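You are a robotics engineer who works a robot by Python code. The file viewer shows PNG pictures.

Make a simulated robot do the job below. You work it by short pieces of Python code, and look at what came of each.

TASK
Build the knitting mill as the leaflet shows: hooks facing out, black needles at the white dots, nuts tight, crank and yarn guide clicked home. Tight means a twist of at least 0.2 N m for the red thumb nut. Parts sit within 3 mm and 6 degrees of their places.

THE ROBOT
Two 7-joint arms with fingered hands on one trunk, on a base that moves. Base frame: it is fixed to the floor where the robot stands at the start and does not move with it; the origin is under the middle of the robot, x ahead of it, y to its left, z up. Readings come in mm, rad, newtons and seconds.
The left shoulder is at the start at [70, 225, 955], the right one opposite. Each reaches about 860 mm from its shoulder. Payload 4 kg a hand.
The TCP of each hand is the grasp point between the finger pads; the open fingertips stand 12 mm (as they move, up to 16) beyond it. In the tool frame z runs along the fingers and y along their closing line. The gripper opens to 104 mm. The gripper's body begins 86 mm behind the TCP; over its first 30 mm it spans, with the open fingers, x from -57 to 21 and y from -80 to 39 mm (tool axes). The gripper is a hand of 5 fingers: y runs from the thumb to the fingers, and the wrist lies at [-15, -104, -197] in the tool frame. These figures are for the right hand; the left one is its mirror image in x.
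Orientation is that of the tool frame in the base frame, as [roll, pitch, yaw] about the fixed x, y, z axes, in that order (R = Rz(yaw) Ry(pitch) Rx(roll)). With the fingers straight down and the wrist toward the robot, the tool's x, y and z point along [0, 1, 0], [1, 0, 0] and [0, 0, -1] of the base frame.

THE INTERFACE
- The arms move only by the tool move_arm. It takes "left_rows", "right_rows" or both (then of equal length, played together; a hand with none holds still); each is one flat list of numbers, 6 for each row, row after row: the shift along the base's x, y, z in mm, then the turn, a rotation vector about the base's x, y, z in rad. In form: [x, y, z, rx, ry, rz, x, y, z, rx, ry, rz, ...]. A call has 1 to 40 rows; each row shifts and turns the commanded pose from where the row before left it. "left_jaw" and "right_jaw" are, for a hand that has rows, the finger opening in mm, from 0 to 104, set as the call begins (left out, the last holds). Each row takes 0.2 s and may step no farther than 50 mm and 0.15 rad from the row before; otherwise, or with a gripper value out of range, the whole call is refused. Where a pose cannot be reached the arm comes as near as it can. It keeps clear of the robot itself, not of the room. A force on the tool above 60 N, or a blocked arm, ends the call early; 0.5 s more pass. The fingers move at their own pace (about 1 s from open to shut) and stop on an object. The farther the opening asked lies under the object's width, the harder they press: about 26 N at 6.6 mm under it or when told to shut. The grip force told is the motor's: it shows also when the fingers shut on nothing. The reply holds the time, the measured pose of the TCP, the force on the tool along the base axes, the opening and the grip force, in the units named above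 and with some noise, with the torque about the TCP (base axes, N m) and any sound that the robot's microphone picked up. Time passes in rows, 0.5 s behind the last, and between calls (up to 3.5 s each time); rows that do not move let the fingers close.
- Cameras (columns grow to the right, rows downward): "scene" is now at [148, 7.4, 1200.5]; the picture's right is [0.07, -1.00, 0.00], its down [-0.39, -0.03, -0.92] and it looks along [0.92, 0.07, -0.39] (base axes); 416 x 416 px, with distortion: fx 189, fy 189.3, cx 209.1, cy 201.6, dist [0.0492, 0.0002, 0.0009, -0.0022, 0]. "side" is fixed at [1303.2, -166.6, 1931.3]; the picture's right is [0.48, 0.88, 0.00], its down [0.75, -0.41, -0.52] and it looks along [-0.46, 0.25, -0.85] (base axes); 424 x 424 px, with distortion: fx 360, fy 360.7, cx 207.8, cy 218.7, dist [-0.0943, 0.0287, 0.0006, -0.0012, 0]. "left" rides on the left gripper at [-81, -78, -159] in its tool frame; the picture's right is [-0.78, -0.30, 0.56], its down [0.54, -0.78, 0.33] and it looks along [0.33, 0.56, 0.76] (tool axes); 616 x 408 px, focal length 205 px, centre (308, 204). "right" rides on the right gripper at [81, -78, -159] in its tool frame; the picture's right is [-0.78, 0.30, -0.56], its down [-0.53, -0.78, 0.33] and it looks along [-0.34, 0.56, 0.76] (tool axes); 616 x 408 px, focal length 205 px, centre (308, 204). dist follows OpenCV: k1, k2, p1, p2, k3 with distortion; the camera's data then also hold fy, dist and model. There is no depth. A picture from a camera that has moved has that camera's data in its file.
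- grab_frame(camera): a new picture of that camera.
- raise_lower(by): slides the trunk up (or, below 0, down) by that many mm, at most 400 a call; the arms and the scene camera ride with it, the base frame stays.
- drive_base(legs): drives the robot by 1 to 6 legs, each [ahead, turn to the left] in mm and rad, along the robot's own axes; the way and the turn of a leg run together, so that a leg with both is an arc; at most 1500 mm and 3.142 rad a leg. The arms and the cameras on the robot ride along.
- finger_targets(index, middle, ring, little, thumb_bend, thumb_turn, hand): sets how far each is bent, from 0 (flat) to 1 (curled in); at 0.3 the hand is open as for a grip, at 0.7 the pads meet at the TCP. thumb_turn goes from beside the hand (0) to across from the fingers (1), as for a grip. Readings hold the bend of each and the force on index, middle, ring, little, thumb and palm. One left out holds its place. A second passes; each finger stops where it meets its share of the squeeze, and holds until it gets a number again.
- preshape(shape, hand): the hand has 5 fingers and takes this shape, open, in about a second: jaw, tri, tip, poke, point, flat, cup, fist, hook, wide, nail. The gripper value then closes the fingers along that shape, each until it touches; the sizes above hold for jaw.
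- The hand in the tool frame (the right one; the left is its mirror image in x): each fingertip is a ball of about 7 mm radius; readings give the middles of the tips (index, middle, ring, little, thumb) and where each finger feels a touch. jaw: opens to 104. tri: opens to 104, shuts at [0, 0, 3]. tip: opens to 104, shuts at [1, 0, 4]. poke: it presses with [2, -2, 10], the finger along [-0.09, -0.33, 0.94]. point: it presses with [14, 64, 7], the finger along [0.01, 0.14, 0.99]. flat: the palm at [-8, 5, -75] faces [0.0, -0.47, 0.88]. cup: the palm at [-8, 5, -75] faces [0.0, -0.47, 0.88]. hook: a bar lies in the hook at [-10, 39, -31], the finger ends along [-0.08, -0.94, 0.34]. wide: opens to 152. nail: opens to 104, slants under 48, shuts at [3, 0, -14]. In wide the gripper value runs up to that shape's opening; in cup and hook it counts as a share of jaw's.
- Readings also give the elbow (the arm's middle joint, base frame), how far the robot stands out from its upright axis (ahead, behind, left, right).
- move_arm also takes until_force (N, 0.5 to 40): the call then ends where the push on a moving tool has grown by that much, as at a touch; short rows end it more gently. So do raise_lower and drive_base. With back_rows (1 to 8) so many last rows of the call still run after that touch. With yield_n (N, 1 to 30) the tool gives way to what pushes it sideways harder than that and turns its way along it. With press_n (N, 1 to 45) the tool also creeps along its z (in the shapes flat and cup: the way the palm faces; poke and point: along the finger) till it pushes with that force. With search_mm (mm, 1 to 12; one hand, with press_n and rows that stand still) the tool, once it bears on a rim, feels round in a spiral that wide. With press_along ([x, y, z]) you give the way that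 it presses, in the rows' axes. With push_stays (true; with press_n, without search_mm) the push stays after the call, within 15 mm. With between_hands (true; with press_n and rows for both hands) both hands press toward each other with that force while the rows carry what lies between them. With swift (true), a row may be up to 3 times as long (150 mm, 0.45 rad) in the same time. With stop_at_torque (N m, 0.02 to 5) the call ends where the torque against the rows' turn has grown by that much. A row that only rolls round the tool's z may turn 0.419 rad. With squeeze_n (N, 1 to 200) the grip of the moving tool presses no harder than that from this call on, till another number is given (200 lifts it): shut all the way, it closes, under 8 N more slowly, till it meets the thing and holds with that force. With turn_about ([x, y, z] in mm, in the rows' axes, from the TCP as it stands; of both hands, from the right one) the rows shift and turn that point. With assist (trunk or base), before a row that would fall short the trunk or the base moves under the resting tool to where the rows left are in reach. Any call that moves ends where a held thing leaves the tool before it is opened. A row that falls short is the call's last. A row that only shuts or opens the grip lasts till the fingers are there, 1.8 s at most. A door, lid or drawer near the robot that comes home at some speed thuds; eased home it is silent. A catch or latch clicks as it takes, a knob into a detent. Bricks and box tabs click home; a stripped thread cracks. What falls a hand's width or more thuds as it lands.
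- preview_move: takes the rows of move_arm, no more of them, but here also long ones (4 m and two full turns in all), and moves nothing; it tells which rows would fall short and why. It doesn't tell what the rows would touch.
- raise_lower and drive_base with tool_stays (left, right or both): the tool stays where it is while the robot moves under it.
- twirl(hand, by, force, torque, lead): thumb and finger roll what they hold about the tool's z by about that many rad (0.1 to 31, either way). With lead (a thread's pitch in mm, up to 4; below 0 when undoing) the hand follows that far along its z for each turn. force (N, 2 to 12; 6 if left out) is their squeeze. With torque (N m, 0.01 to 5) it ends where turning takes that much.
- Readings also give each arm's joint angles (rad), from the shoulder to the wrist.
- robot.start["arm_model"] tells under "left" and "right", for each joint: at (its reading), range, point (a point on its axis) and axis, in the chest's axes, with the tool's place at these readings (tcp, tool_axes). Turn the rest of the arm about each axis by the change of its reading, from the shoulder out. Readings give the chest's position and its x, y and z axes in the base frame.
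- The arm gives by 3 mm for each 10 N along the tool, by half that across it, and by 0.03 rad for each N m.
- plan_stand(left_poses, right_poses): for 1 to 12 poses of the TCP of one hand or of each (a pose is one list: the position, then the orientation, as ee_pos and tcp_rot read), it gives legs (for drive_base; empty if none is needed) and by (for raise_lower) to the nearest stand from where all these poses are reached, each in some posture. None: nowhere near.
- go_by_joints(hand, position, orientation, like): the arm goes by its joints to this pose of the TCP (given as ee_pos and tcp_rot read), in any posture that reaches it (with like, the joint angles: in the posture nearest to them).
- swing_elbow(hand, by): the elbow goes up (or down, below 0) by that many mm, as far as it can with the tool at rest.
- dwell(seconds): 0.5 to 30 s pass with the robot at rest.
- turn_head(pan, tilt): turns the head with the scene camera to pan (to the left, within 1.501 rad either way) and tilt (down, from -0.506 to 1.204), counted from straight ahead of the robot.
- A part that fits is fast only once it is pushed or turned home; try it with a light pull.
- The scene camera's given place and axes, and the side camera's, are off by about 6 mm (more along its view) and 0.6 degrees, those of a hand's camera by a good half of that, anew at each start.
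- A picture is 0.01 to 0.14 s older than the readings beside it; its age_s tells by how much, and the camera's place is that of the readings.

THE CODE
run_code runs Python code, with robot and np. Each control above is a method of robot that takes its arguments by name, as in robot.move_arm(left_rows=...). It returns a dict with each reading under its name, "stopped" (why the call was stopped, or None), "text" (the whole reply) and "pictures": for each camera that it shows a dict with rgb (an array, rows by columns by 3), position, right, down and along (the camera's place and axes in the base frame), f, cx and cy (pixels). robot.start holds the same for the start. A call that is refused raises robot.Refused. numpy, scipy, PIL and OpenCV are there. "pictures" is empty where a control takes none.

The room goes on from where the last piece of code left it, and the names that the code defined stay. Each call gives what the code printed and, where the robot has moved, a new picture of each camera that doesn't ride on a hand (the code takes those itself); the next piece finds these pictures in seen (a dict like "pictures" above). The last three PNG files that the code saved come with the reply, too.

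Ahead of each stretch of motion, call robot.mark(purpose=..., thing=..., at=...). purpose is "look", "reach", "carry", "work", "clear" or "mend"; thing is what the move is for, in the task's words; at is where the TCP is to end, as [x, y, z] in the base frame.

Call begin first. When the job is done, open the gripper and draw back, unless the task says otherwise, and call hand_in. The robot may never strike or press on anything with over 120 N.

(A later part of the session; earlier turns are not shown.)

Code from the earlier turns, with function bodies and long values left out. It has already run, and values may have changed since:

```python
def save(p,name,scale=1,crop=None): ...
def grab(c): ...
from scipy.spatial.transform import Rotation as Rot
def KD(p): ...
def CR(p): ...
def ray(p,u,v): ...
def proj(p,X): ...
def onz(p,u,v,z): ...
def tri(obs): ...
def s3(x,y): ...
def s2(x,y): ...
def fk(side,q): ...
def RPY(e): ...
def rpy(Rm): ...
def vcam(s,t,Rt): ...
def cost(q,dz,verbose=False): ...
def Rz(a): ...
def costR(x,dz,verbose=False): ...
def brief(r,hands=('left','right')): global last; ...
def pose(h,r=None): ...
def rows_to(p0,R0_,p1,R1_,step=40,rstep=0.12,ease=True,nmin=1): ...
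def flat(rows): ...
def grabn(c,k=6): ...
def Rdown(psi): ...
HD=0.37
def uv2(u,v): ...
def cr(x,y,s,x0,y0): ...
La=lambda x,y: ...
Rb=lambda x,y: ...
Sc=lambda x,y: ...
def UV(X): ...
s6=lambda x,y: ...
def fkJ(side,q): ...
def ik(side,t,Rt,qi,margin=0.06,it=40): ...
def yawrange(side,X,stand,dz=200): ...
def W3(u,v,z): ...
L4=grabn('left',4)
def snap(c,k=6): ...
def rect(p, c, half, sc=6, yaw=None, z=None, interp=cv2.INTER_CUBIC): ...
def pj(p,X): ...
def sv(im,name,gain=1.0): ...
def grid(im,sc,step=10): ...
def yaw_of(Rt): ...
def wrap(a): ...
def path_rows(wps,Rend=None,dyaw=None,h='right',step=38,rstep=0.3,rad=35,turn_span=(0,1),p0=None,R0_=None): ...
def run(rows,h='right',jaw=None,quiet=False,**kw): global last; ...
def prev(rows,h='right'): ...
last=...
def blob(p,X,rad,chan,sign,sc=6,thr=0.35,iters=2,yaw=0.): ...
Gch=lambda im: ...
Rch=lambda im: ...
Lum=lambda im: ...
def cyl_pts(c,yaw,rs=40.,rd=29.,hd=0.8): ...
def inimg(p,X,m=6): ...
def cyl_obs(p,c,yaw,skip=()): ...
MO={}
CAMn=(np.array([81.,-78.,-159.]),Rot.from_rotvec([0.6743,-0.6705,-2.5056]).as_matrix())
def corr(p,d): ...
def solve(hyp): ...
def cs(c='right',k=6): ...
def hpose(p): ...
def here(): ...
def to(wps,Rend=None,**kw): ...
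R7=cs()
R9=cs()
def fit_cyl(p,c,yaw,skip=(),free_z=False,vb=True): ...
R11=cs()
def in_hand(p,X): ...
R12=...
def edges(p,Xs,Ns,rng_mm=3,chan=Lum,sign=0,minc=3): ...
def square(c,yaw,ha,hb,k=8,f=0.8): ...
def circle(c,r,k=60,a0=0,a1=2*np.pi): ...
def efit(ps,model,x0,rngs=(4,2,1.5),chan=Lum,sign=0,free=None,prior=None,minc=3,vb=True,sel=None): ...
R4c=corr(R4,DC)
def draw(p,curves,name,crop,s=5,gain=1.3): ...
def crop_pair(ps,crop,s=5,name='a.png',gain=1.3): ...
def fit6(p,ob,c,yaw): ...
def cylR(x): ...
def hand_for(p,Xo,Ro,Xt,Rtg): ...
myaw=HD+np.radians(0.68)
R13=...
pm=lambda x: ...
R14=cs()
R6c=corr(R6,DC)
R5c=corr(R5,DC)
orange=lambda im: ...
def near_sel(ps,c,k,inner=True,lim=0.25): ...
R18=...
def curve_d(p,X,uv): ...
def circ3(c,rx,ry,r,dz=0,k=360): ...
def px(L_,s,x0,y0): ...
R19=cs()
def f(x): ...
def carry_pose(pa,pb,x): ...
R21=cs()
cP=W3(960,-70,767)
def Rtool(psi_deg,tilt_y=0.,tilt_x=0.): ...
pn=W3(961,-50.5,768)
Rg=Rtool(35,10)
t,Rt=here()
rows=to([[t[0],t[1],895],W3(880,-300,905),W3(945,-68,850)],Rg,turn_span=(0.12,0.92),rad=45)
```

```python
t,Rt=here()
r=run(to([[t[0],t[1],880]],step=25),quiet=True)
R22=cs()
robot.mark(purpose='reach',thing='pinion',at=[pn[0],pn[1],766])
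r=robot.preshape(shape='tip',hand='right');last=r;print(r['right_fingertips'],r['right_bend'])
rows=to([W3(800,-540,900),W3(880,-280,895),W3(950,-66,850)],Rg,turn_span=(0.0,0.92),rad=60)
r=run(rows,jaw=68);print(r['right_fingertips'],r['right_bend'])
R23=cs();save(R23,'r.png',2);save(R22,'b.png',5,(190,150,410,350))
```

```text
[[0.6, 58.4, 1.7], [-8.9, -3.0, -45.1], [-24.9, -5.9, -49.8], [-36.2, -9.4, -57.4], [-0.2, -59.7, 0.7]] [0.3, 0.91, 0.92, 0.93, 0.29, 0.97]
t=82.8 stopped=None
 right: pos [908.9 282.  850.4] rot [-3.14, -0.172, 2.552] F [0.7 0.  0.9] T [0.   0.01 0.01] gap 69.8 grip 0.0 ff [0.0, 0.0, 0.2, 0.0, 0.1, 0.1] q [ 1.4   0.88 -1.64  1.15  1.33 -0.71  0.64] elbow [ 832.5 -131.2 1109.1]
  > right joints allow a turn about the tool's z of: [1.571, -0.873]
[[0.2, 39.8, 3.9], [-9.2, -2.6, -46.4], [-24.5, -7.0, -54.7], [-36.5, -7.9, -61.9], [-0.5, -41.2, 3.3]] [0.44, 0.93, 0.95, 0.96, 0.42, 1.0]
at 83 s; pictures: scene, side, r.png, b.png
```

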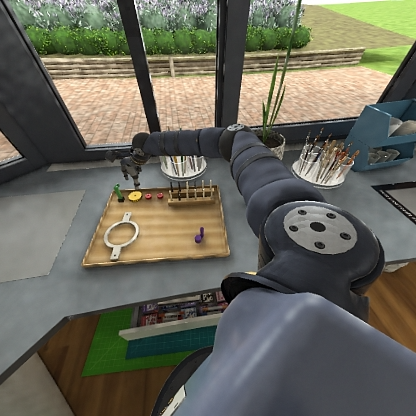

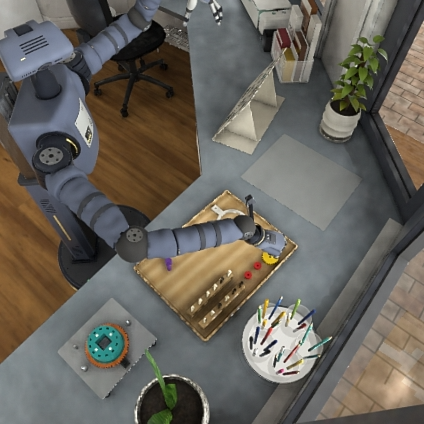

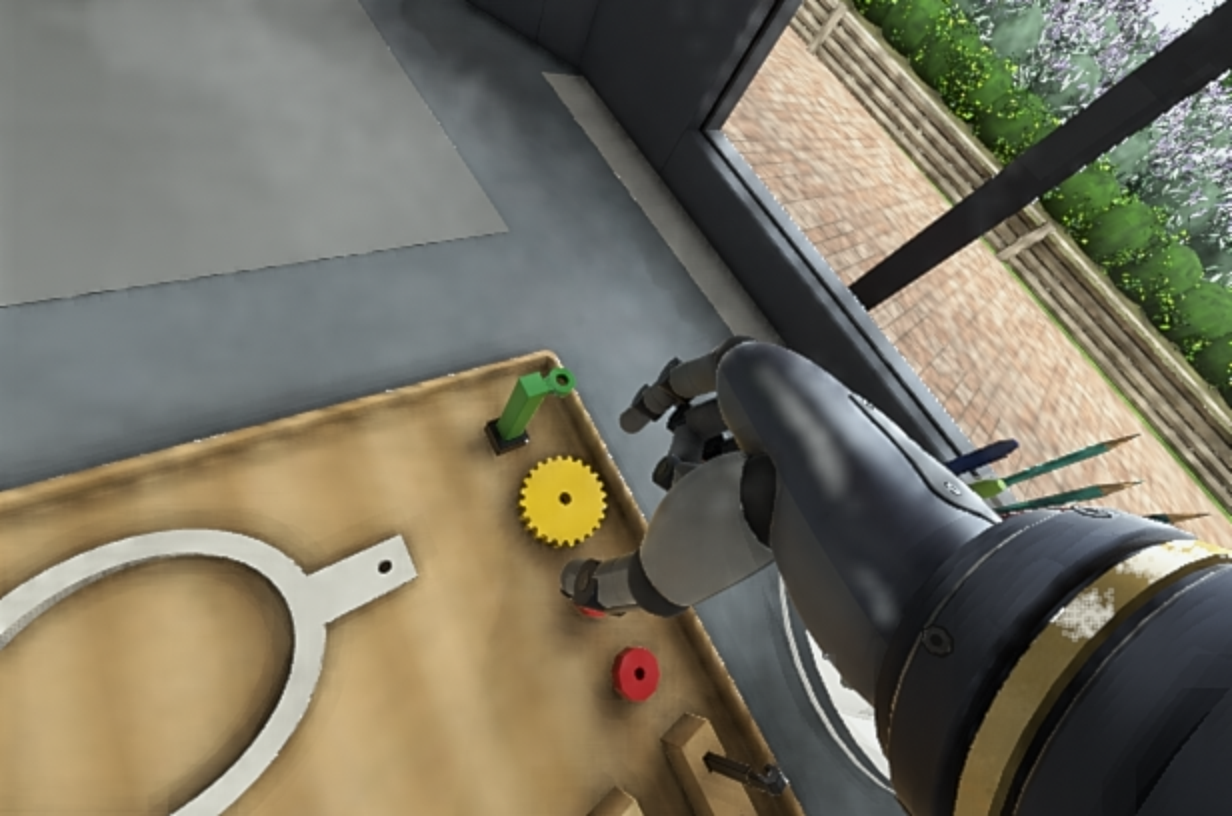

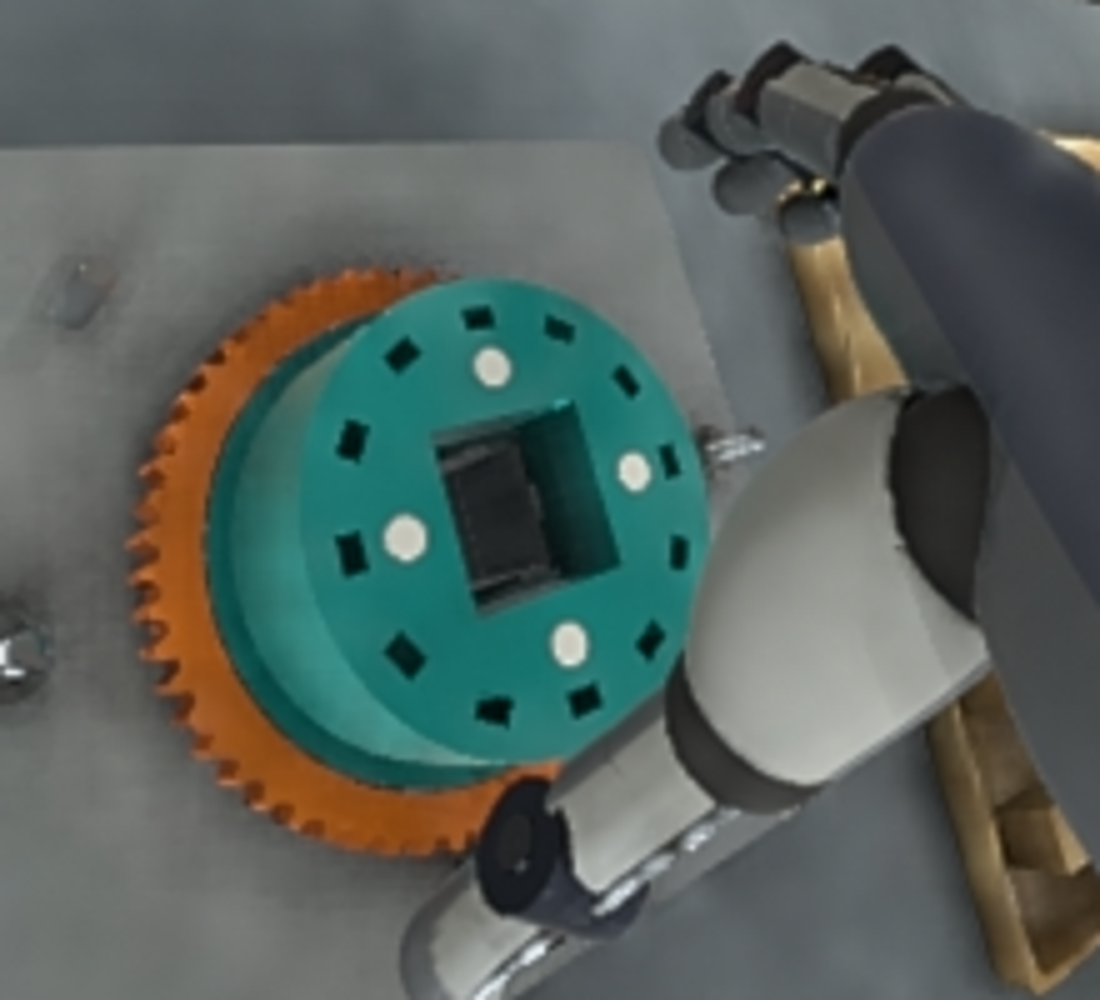

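```python
X,pk=blob(R23,pn,8,Rch,-1,iters=3);print(UV(X))
yel=lambda im:im[...,1]-im[...,2]
sv(grid(rect(R23,W3(960,-60,768),(120,70),6)*1.3,6),'a.png')
crop_pair([R23],(230,165,330,290),10,'b.png')
print(tri([(R23,*pj(R23,X)[0]),(R6c,*MO['pin','R6']),(R4c,*MO['pin','R4']),(R5c,*MO['pin','R5'])]))
```

```text
[959.98 -54.09 768.  ]
(array([913.44, 297.99, 768.58]), [1.7, 0.4, 0.6, 1.5])
at 83 s; pictures: a.png, b.png
```

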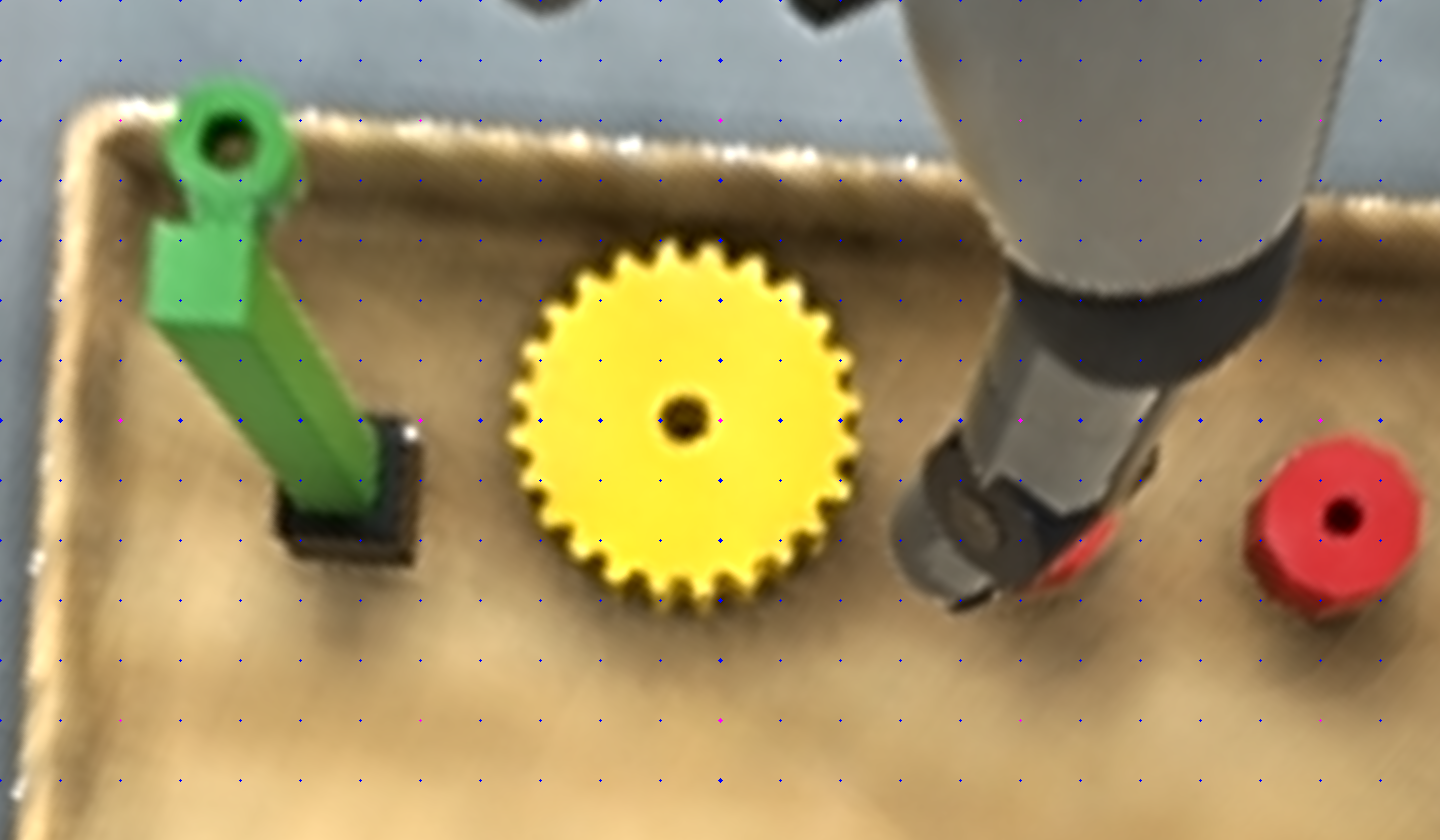

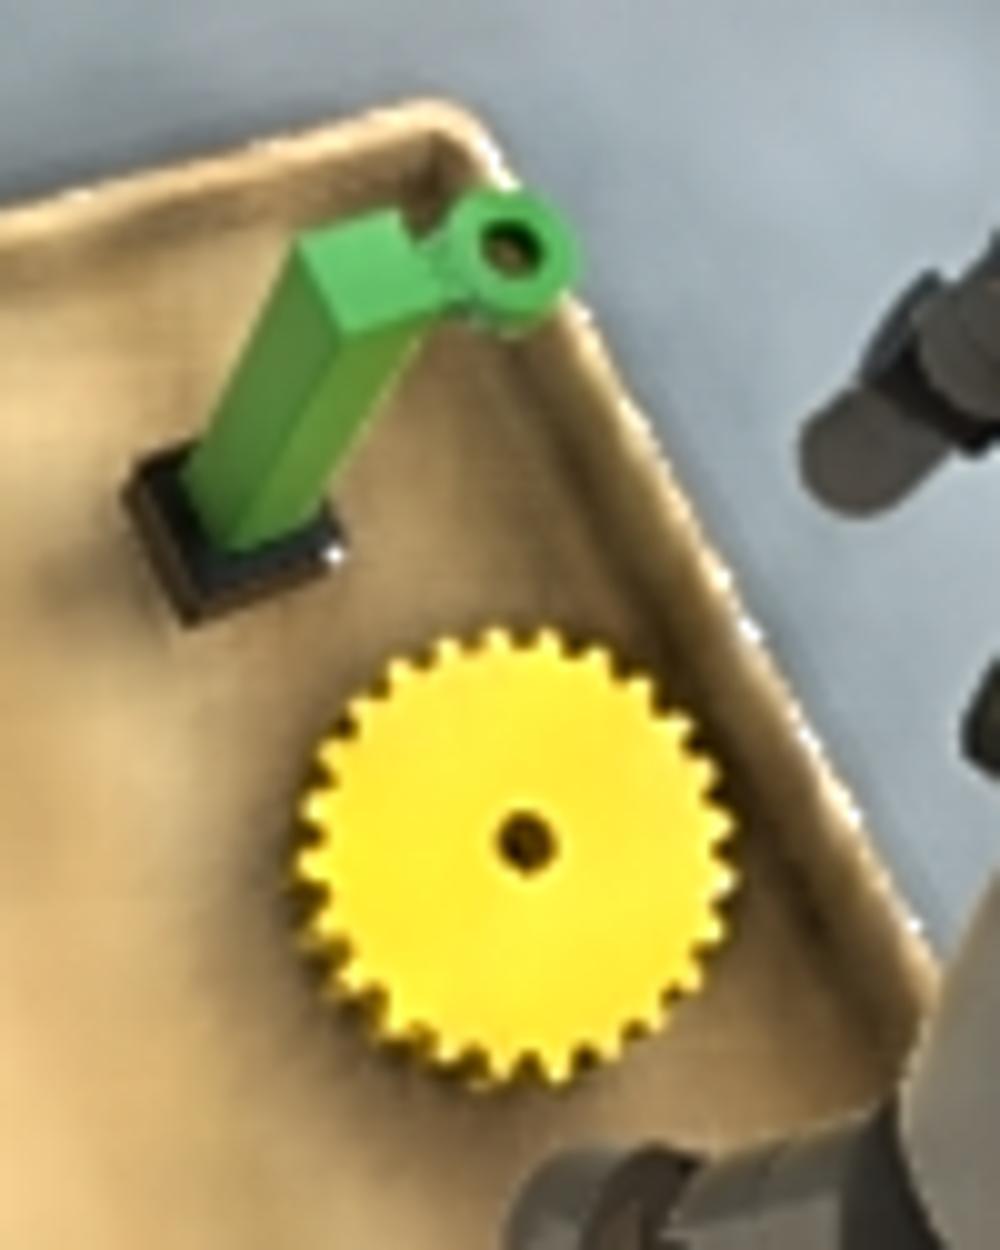

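```python
pn=W3(960,-53.6,768.5)
tipmid=np.array([0,-0.7,4.0])
g=np.array([pn[0],pn[1],764.3])-Rg@tipmid
r=run(to([g+np.append(uv2(0,-3),30)],Rg,step=25),quiet=True)
R24=cs();X,pk=blob(R24,pn,8,Rch,-1,iters=3);print(UV(X),pk)
assert np.linalg.norm(X-pn)<3
pn=(pn+2*X)/3;g=np.array([pn[0],pn[1],764.3])-Rg@tipmid
r=run(to([g+[0,0,16],g],Rg,step=8,rad=6),until_force=2.5)
R25=cs();X,pk=blob(R25,pn,8,Rch,-1,iters=3);print(in_hand(R25,X),pk)
if pk>40 and np.linalg.norm(X-pn)<3 and hpose(R25)[0][2]<g[2]+3:
    r=run([[0]*6],jaw=44,squeeze_n=12);print(r['right_fingertips'],r.get('right_touch'))
R26=cs();crop_pair([R25,R26],(240,170,380,320))
```

```text
[960.21 -54.86 768.5 ] 188.33578
t=85.8 stopped=None
 right: pos [915.7 297.4 767. ] rot [3.141, -0.176, 2.552] F [-1.9 -0.2  0.7] T [-0.01 -0.01  0.08] gap 70.4 grip 0.1 ff [2.0, 0.1, 0.0, 0.0, 0.1, 0.0] q [ 1.26  0.73 -1.63  0.88  1.43 -0.55  0.49] elbow [ 809.9  -94.6 1068.2]
  > right joints allow a turn about the tool's z of: [1.222, 0.0]
[ 0.08 -1.8  -0.2 ] 120.59784
t=87.1 stopped=None
 right: pos [915.9 297.1 766.5] rot [3.14, -0.174, 2.562] F [ 0.   0.  -0.7] T [ 0.03 -0.02  0.01] gap 46.7 grip 11.6 ff [11.1, 0.0, 0.0, 0.0, 11.2, 0.0] q [ 1.25  0.73 -1.63  0.87  1.44 -0.56  0.47] elbow [ 808.4  -93.5 1064.5]
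  > left_mean force: [0.04, 0.17, 0.08]
  > right_mean force: [-0.37, 0.08, 0.09]
  > right joints allow a turn about the tool's z of: [1.222, 0.0]
[[-0.3, 29.2, 3.9], [-9.4, -2.8, -53.5], [-25.2, -6.8, -60.5], [-36.3, -7.4, -66.7], [-0.1, -33.6, 3.5]] [[1.5, 26.0, 3.6], None, None, None, [-0.6, -27.8, 2.4]]
at 87 s; pictures: scene, side, a.png
```

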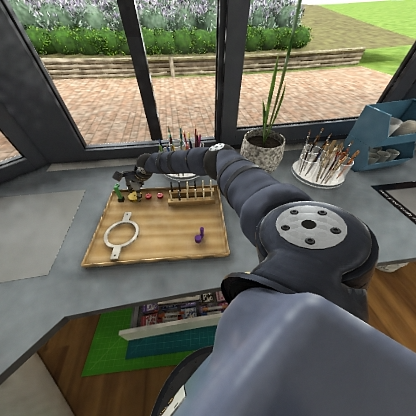

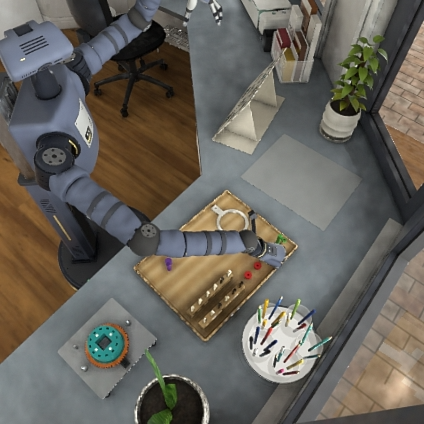

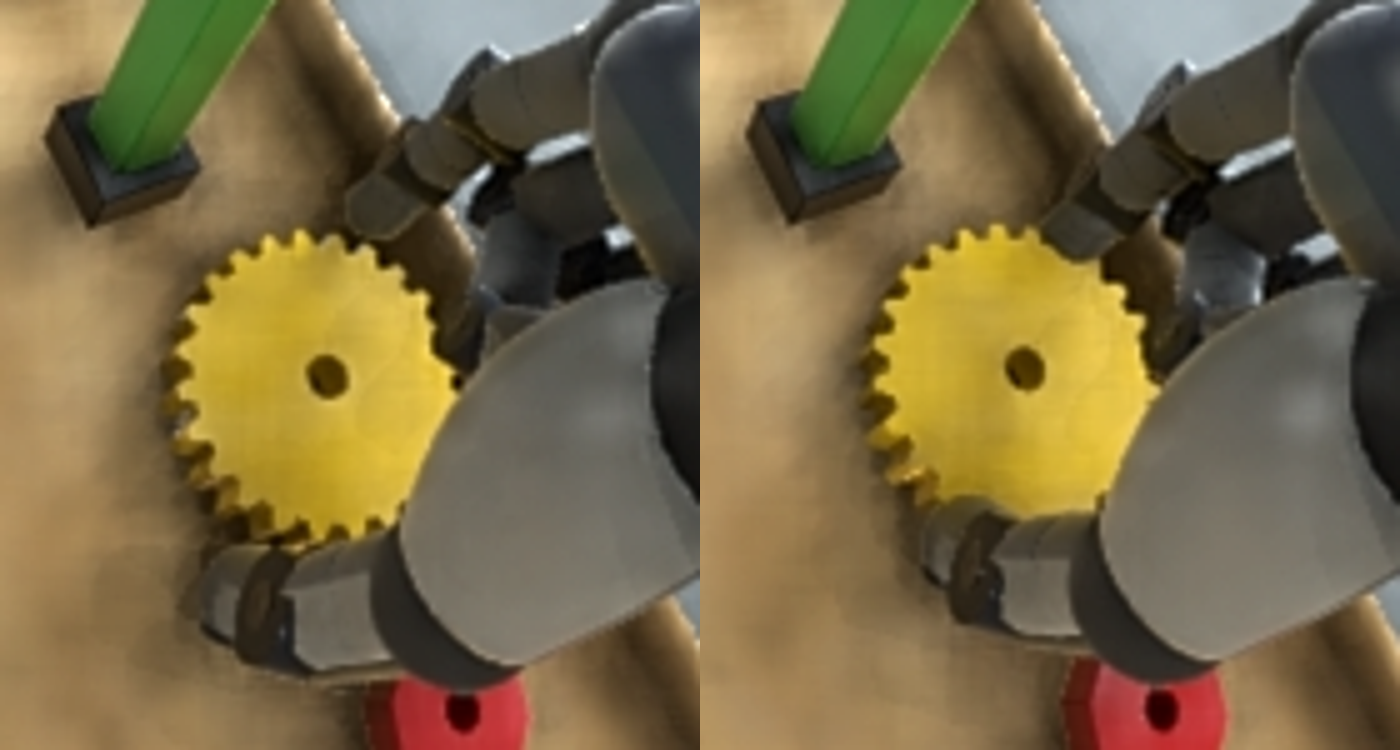

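```python
MC=np.array([944.7,-319.8,855.3]);MY=HD+np.radians(0.35)
PL=MC+[-2.8,-0.55,-51.05]
def shifted(p,d):
    q=dict(p);q['position']=p['position']+d;q['shift']=p.get('shift',0)+np.array(d);return q
def loc_plate(p,vb=False):
    a=efit([p],pm,[*PL,myaw,103.3,115.6],sign=-1,minc=2,free=[0,1,2,3],vb=vb);return shifted(p,PL-a[:3])
LP={k:loc_plate(p) for k,p in dict(R12=R12,R13=R13,R14=R14,R18=R18,R19=R19,R21=R21,R22=R22).items()}
print({k:p['shift'] for k,p in LP.items()})
def MW(a,b,z): return np.array([MC[0]+a*np.cos(myaw)-b*np.sin(myaw),MC[1]+a*np.sin(myaw)+b*np.cos(myaw),z])
pin0=W3(700,-707,833.4);print(Rz(-myaw)@(pin0-MC))
sv(np.vstack([np.hstack([grid(rect(LP[k],X,15,8,yaw=myaw)*1.7,8,5) for k in ('R12','R13','R14','R18','R19','R21')]) for X in (MW(-65.5,-66,834),MW(-65.5,-66,804.3),MW(0,-90,838),MW(0,-90,816),MW(79,0,820))]),'a.png')
```

```text
{'R12': array([-0.65,  1.41, -0.37]), 'R13': array([-0.98, -0.29,  0.88]), 'R14': array([-0.67, -0.04, -1.21]), 'R18': array([ 0.04, -0.56,  0.68]), 'R19': array([ 0.66, -0.05, -1.26]), 'R21': array([-0.54,  0.2 , -0.69]), 'R22': array([-0.78,  1.78, -1.  ])}
[-65.92 -66.45 -21.9 ]
at 87 s; pictures: a.png
```

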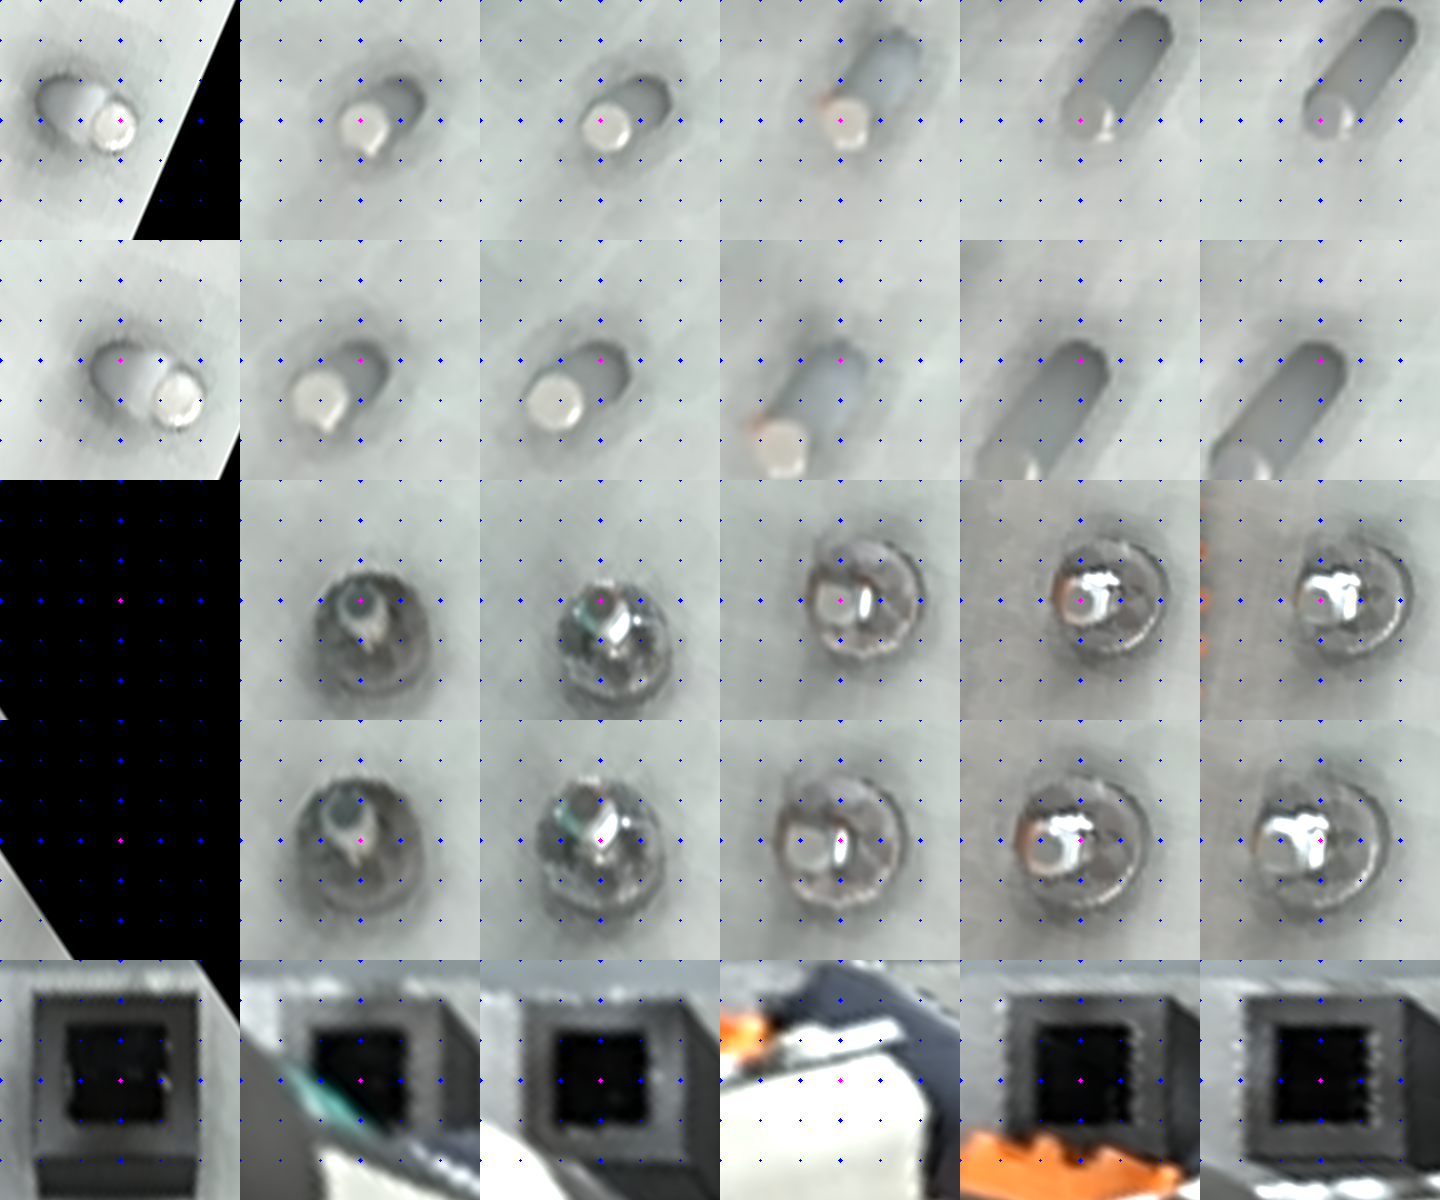

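```python
pinW=MW(-66.9,-66.0,831.8)
X,pk=blob(R26,pn,8,Rch,-1,iters=3);pih=in_hand(R26,X);print(pih)
t,Rt=hpose(R26);Rp=Rz(np.radians(-43-35))@Rt
g=np.array([pinW[0],pinW[1],853])-Rp@pih
rows=to([t+np.append(uv2(-3,-12),45),t+np.append(uv2(-25,-50),115),W3(740,-520,895),g+np.append(uv2(-6,15),35),g],Rp,turn_span=(0.15,0.9),rad=40)
if prev(rows):
    robot.mark(purpose='carry',thing='pinion',at=[g[0],g[1],g[2]-36])
    r=run(rows)
    R27=cs();save(R27,'r.png',2);crop_pair([R26,R27],(240,170,380,320))
```

```text
[ 1.33 -0.84 -0.58]
22 rows: every row is in reach
t=92.0 stopped=None
 right: pos [ 907.9 -405.7  852.2] rot [3.141, -0.169, 1.2] F [ 1.3  0.  -0.6] T [ 0.02  0.01 -0.01] gap 46.9 grip 11.3 ff [10.4, 0.0, 0.0, 0.1, 10.5, 0.0] q [ 0.98  2.51 -2.    2.16  0.38 -0.51  2.17] elbow [ 630.1 -520.  1288.6]
  > right joints allow a turn about the tool's z of: [2.793, -0.349]
at 92 s; pictures: scene, side, r.png, a.png
```

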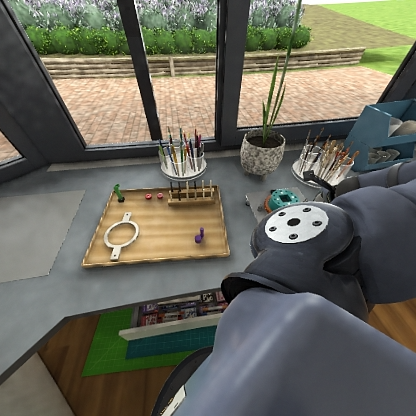

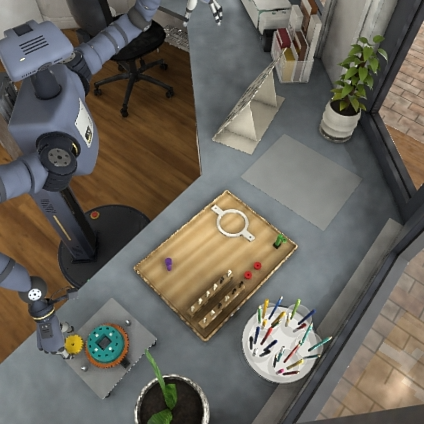

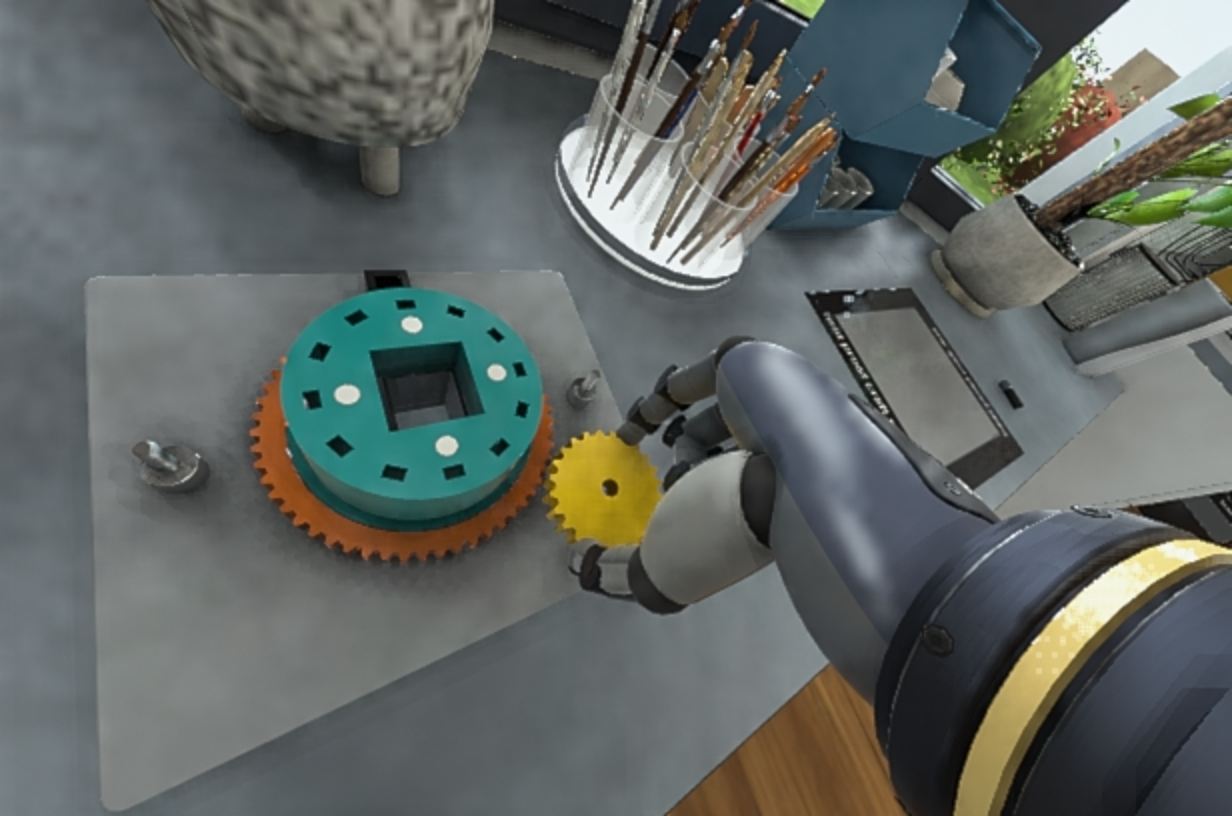

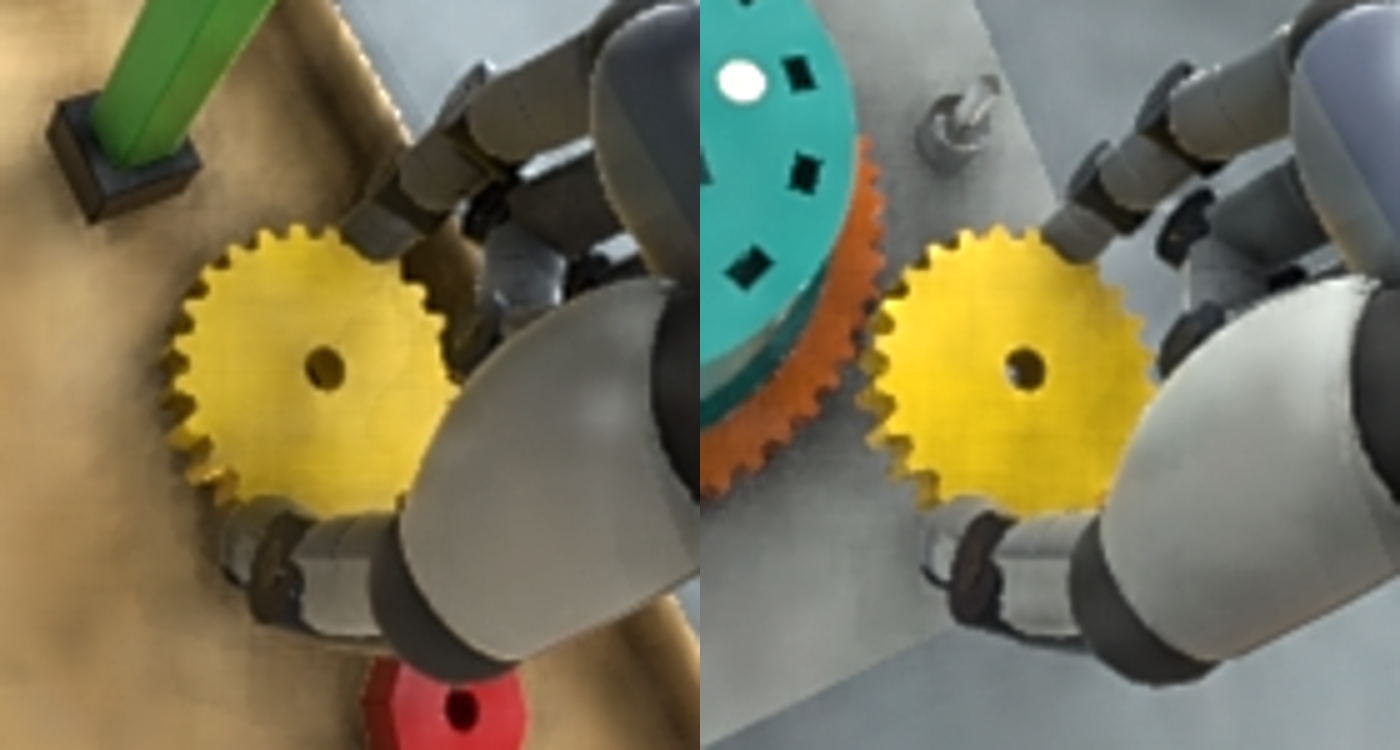

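```python
def loc(p,skip=(),vb=True):
    c,y=fit_cyl(p,MC,MY,skip,free_z=True,vb=vb);q=shifted(p,MC-c);q['cyaw']=y;return q
def hpose(p):
    raw=p.get('raw',p);Rt=CR(raw).T@CAMn[1];return raw['position']+p.get('shift',0)-Rt@CAMn[0],Rt
Q=loc(R27);print(Q['shift'],loc_plate(R27)['shift'])
t,Rt=hpose(Q);hole=t+Rt@pih;X,pk=blob(Q,hole,8,Rch,-1,iters=3);print(hole,X,pinW)
d=pinW[:2]-(X[:2]+hole[:2])/2;print(d)
rows=[[d[0],d[1],-3,0,0,0],[0,0,-3,0,0,0]]+[[0,0,-4,0,0,0]]*8
if np.linalg.norm(d)<5 and prev(rows):
    r=run(rows,until_force=3)
    R28=cs();Q=loc(R28);t,Rt=hpose(Q);print(t+Rt@pih);crop_pair([R27,R28],(240,170,380,320))
```

```text
cyl [ 943.67 -320.65  856.08] UV [ 763.85 -640.2   856.08] yaw 0.86 n 16 med res 0.06 max 0.31
[ 1.03  0.85 -0.78] [-0.66  1.65 -0.83]
[ 907.87 -403.09  852.16] [ 907.85 -403.63  852.16] [ 907.21 -405.98  831.8 ]
[-0.64 -2.61]
10 rows: every row is in reach
t=94.7 stopped=stopped in row 10 (right hand): the force on the tool changed by as much as was asked; the commanded pose now lies on the row's line, as far along as the tool got
 right: pos [ 906.8 -409.3  817.1] rot [3.139, -0.172, 1.2] F [ 3.2  1.2 -2.3] T [-0.01 -0.04 -0.01] gap 46.9 grip 10.7 ff [11.5, 0.0, 0.1, 0.0, 9.2, 0.0] q [ 1.11  2.47 -2.11  2.11  0.29 -0.55  2.18] elbow [ 633.7 -532.9 1250.4]
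  > right joints allow a turn about the tool's z of: [2.094, -0.524]
  > stopped in row 10 (right hand): the force on the tool changed by as much as was asked; the commanded pose now lies on the row's line, as far along as the tool got
cyl [ 944.2 -319.5  856.5] UV [ 764.77 -639.32  856.5 ] yaw 0.84 n 16 med res 0.07 max 0.23
[ 906.89 -406.    818.36]
at 95 s; pictures: scene, side, a.png
```

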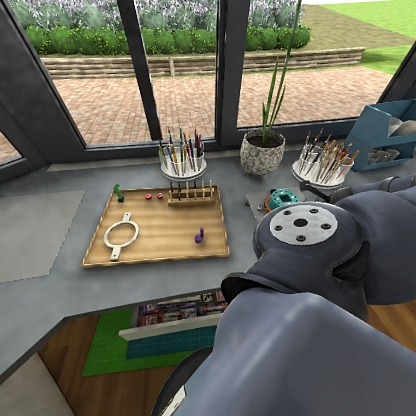

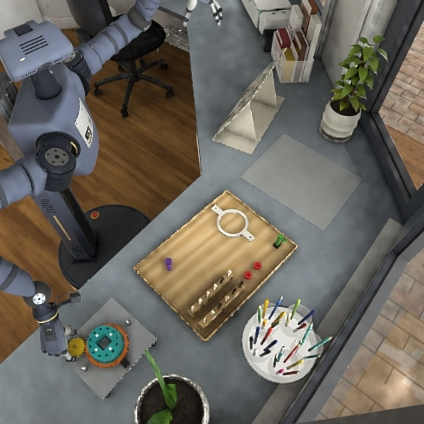

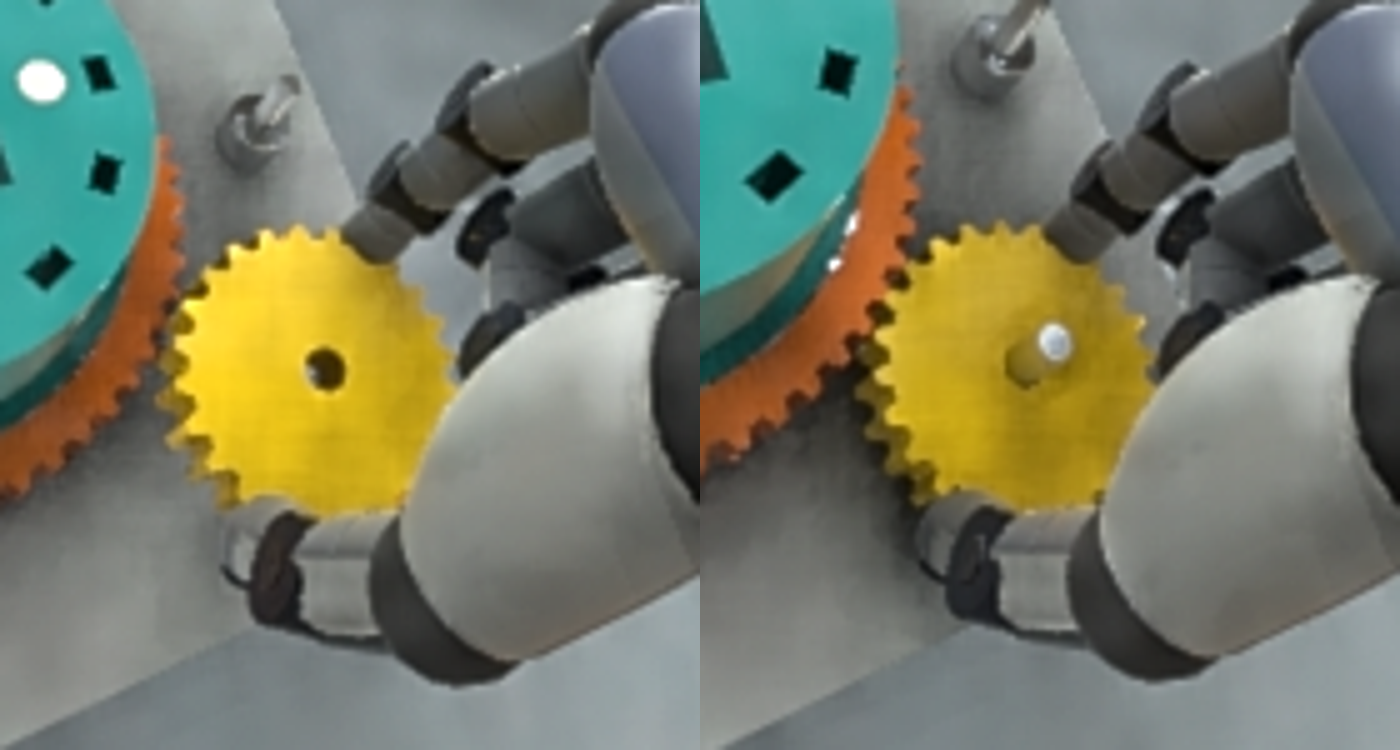

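```python
robot.mark(purpose='clear',thing='pinion',at=[906,-409,880])
r=run([[0]*6],jaw=66)
R29=cs();crop_pair([R28,R29],(240,170,380,320),name='c.png')
crop_pair([R9],(255,295,400,408),10,'a.png');crop_pair([R11],(300,280,440,408),10,'b.png')
```

```text
t=96.2 stopped=None
 right: pos [ 905.2 -410.9  819. ] rot [3.139, -0.169, 1.201] F [-0.8  1.2  0.1] T [-0.01  0.01 -0.03] gap 67.0 grip 0.1 ff [0.0, 0.0, 0.0, 0.0, 0.0, 0.0] q [ 1.11  2.47 -2.11  2.11  0.29 -0.55  2.18] elbow [ 633.7 -532.9 1250.4]
  > left_mean force: [0.1, 0.18, 0.16]
  > right_mean force: [0.68, 0.15, -0.07]
  > right joints allow a turn about the tool's z of: [2.094, -0.524]
at 96 s; pictures: scene, side, c.png, a.png, b.png
```

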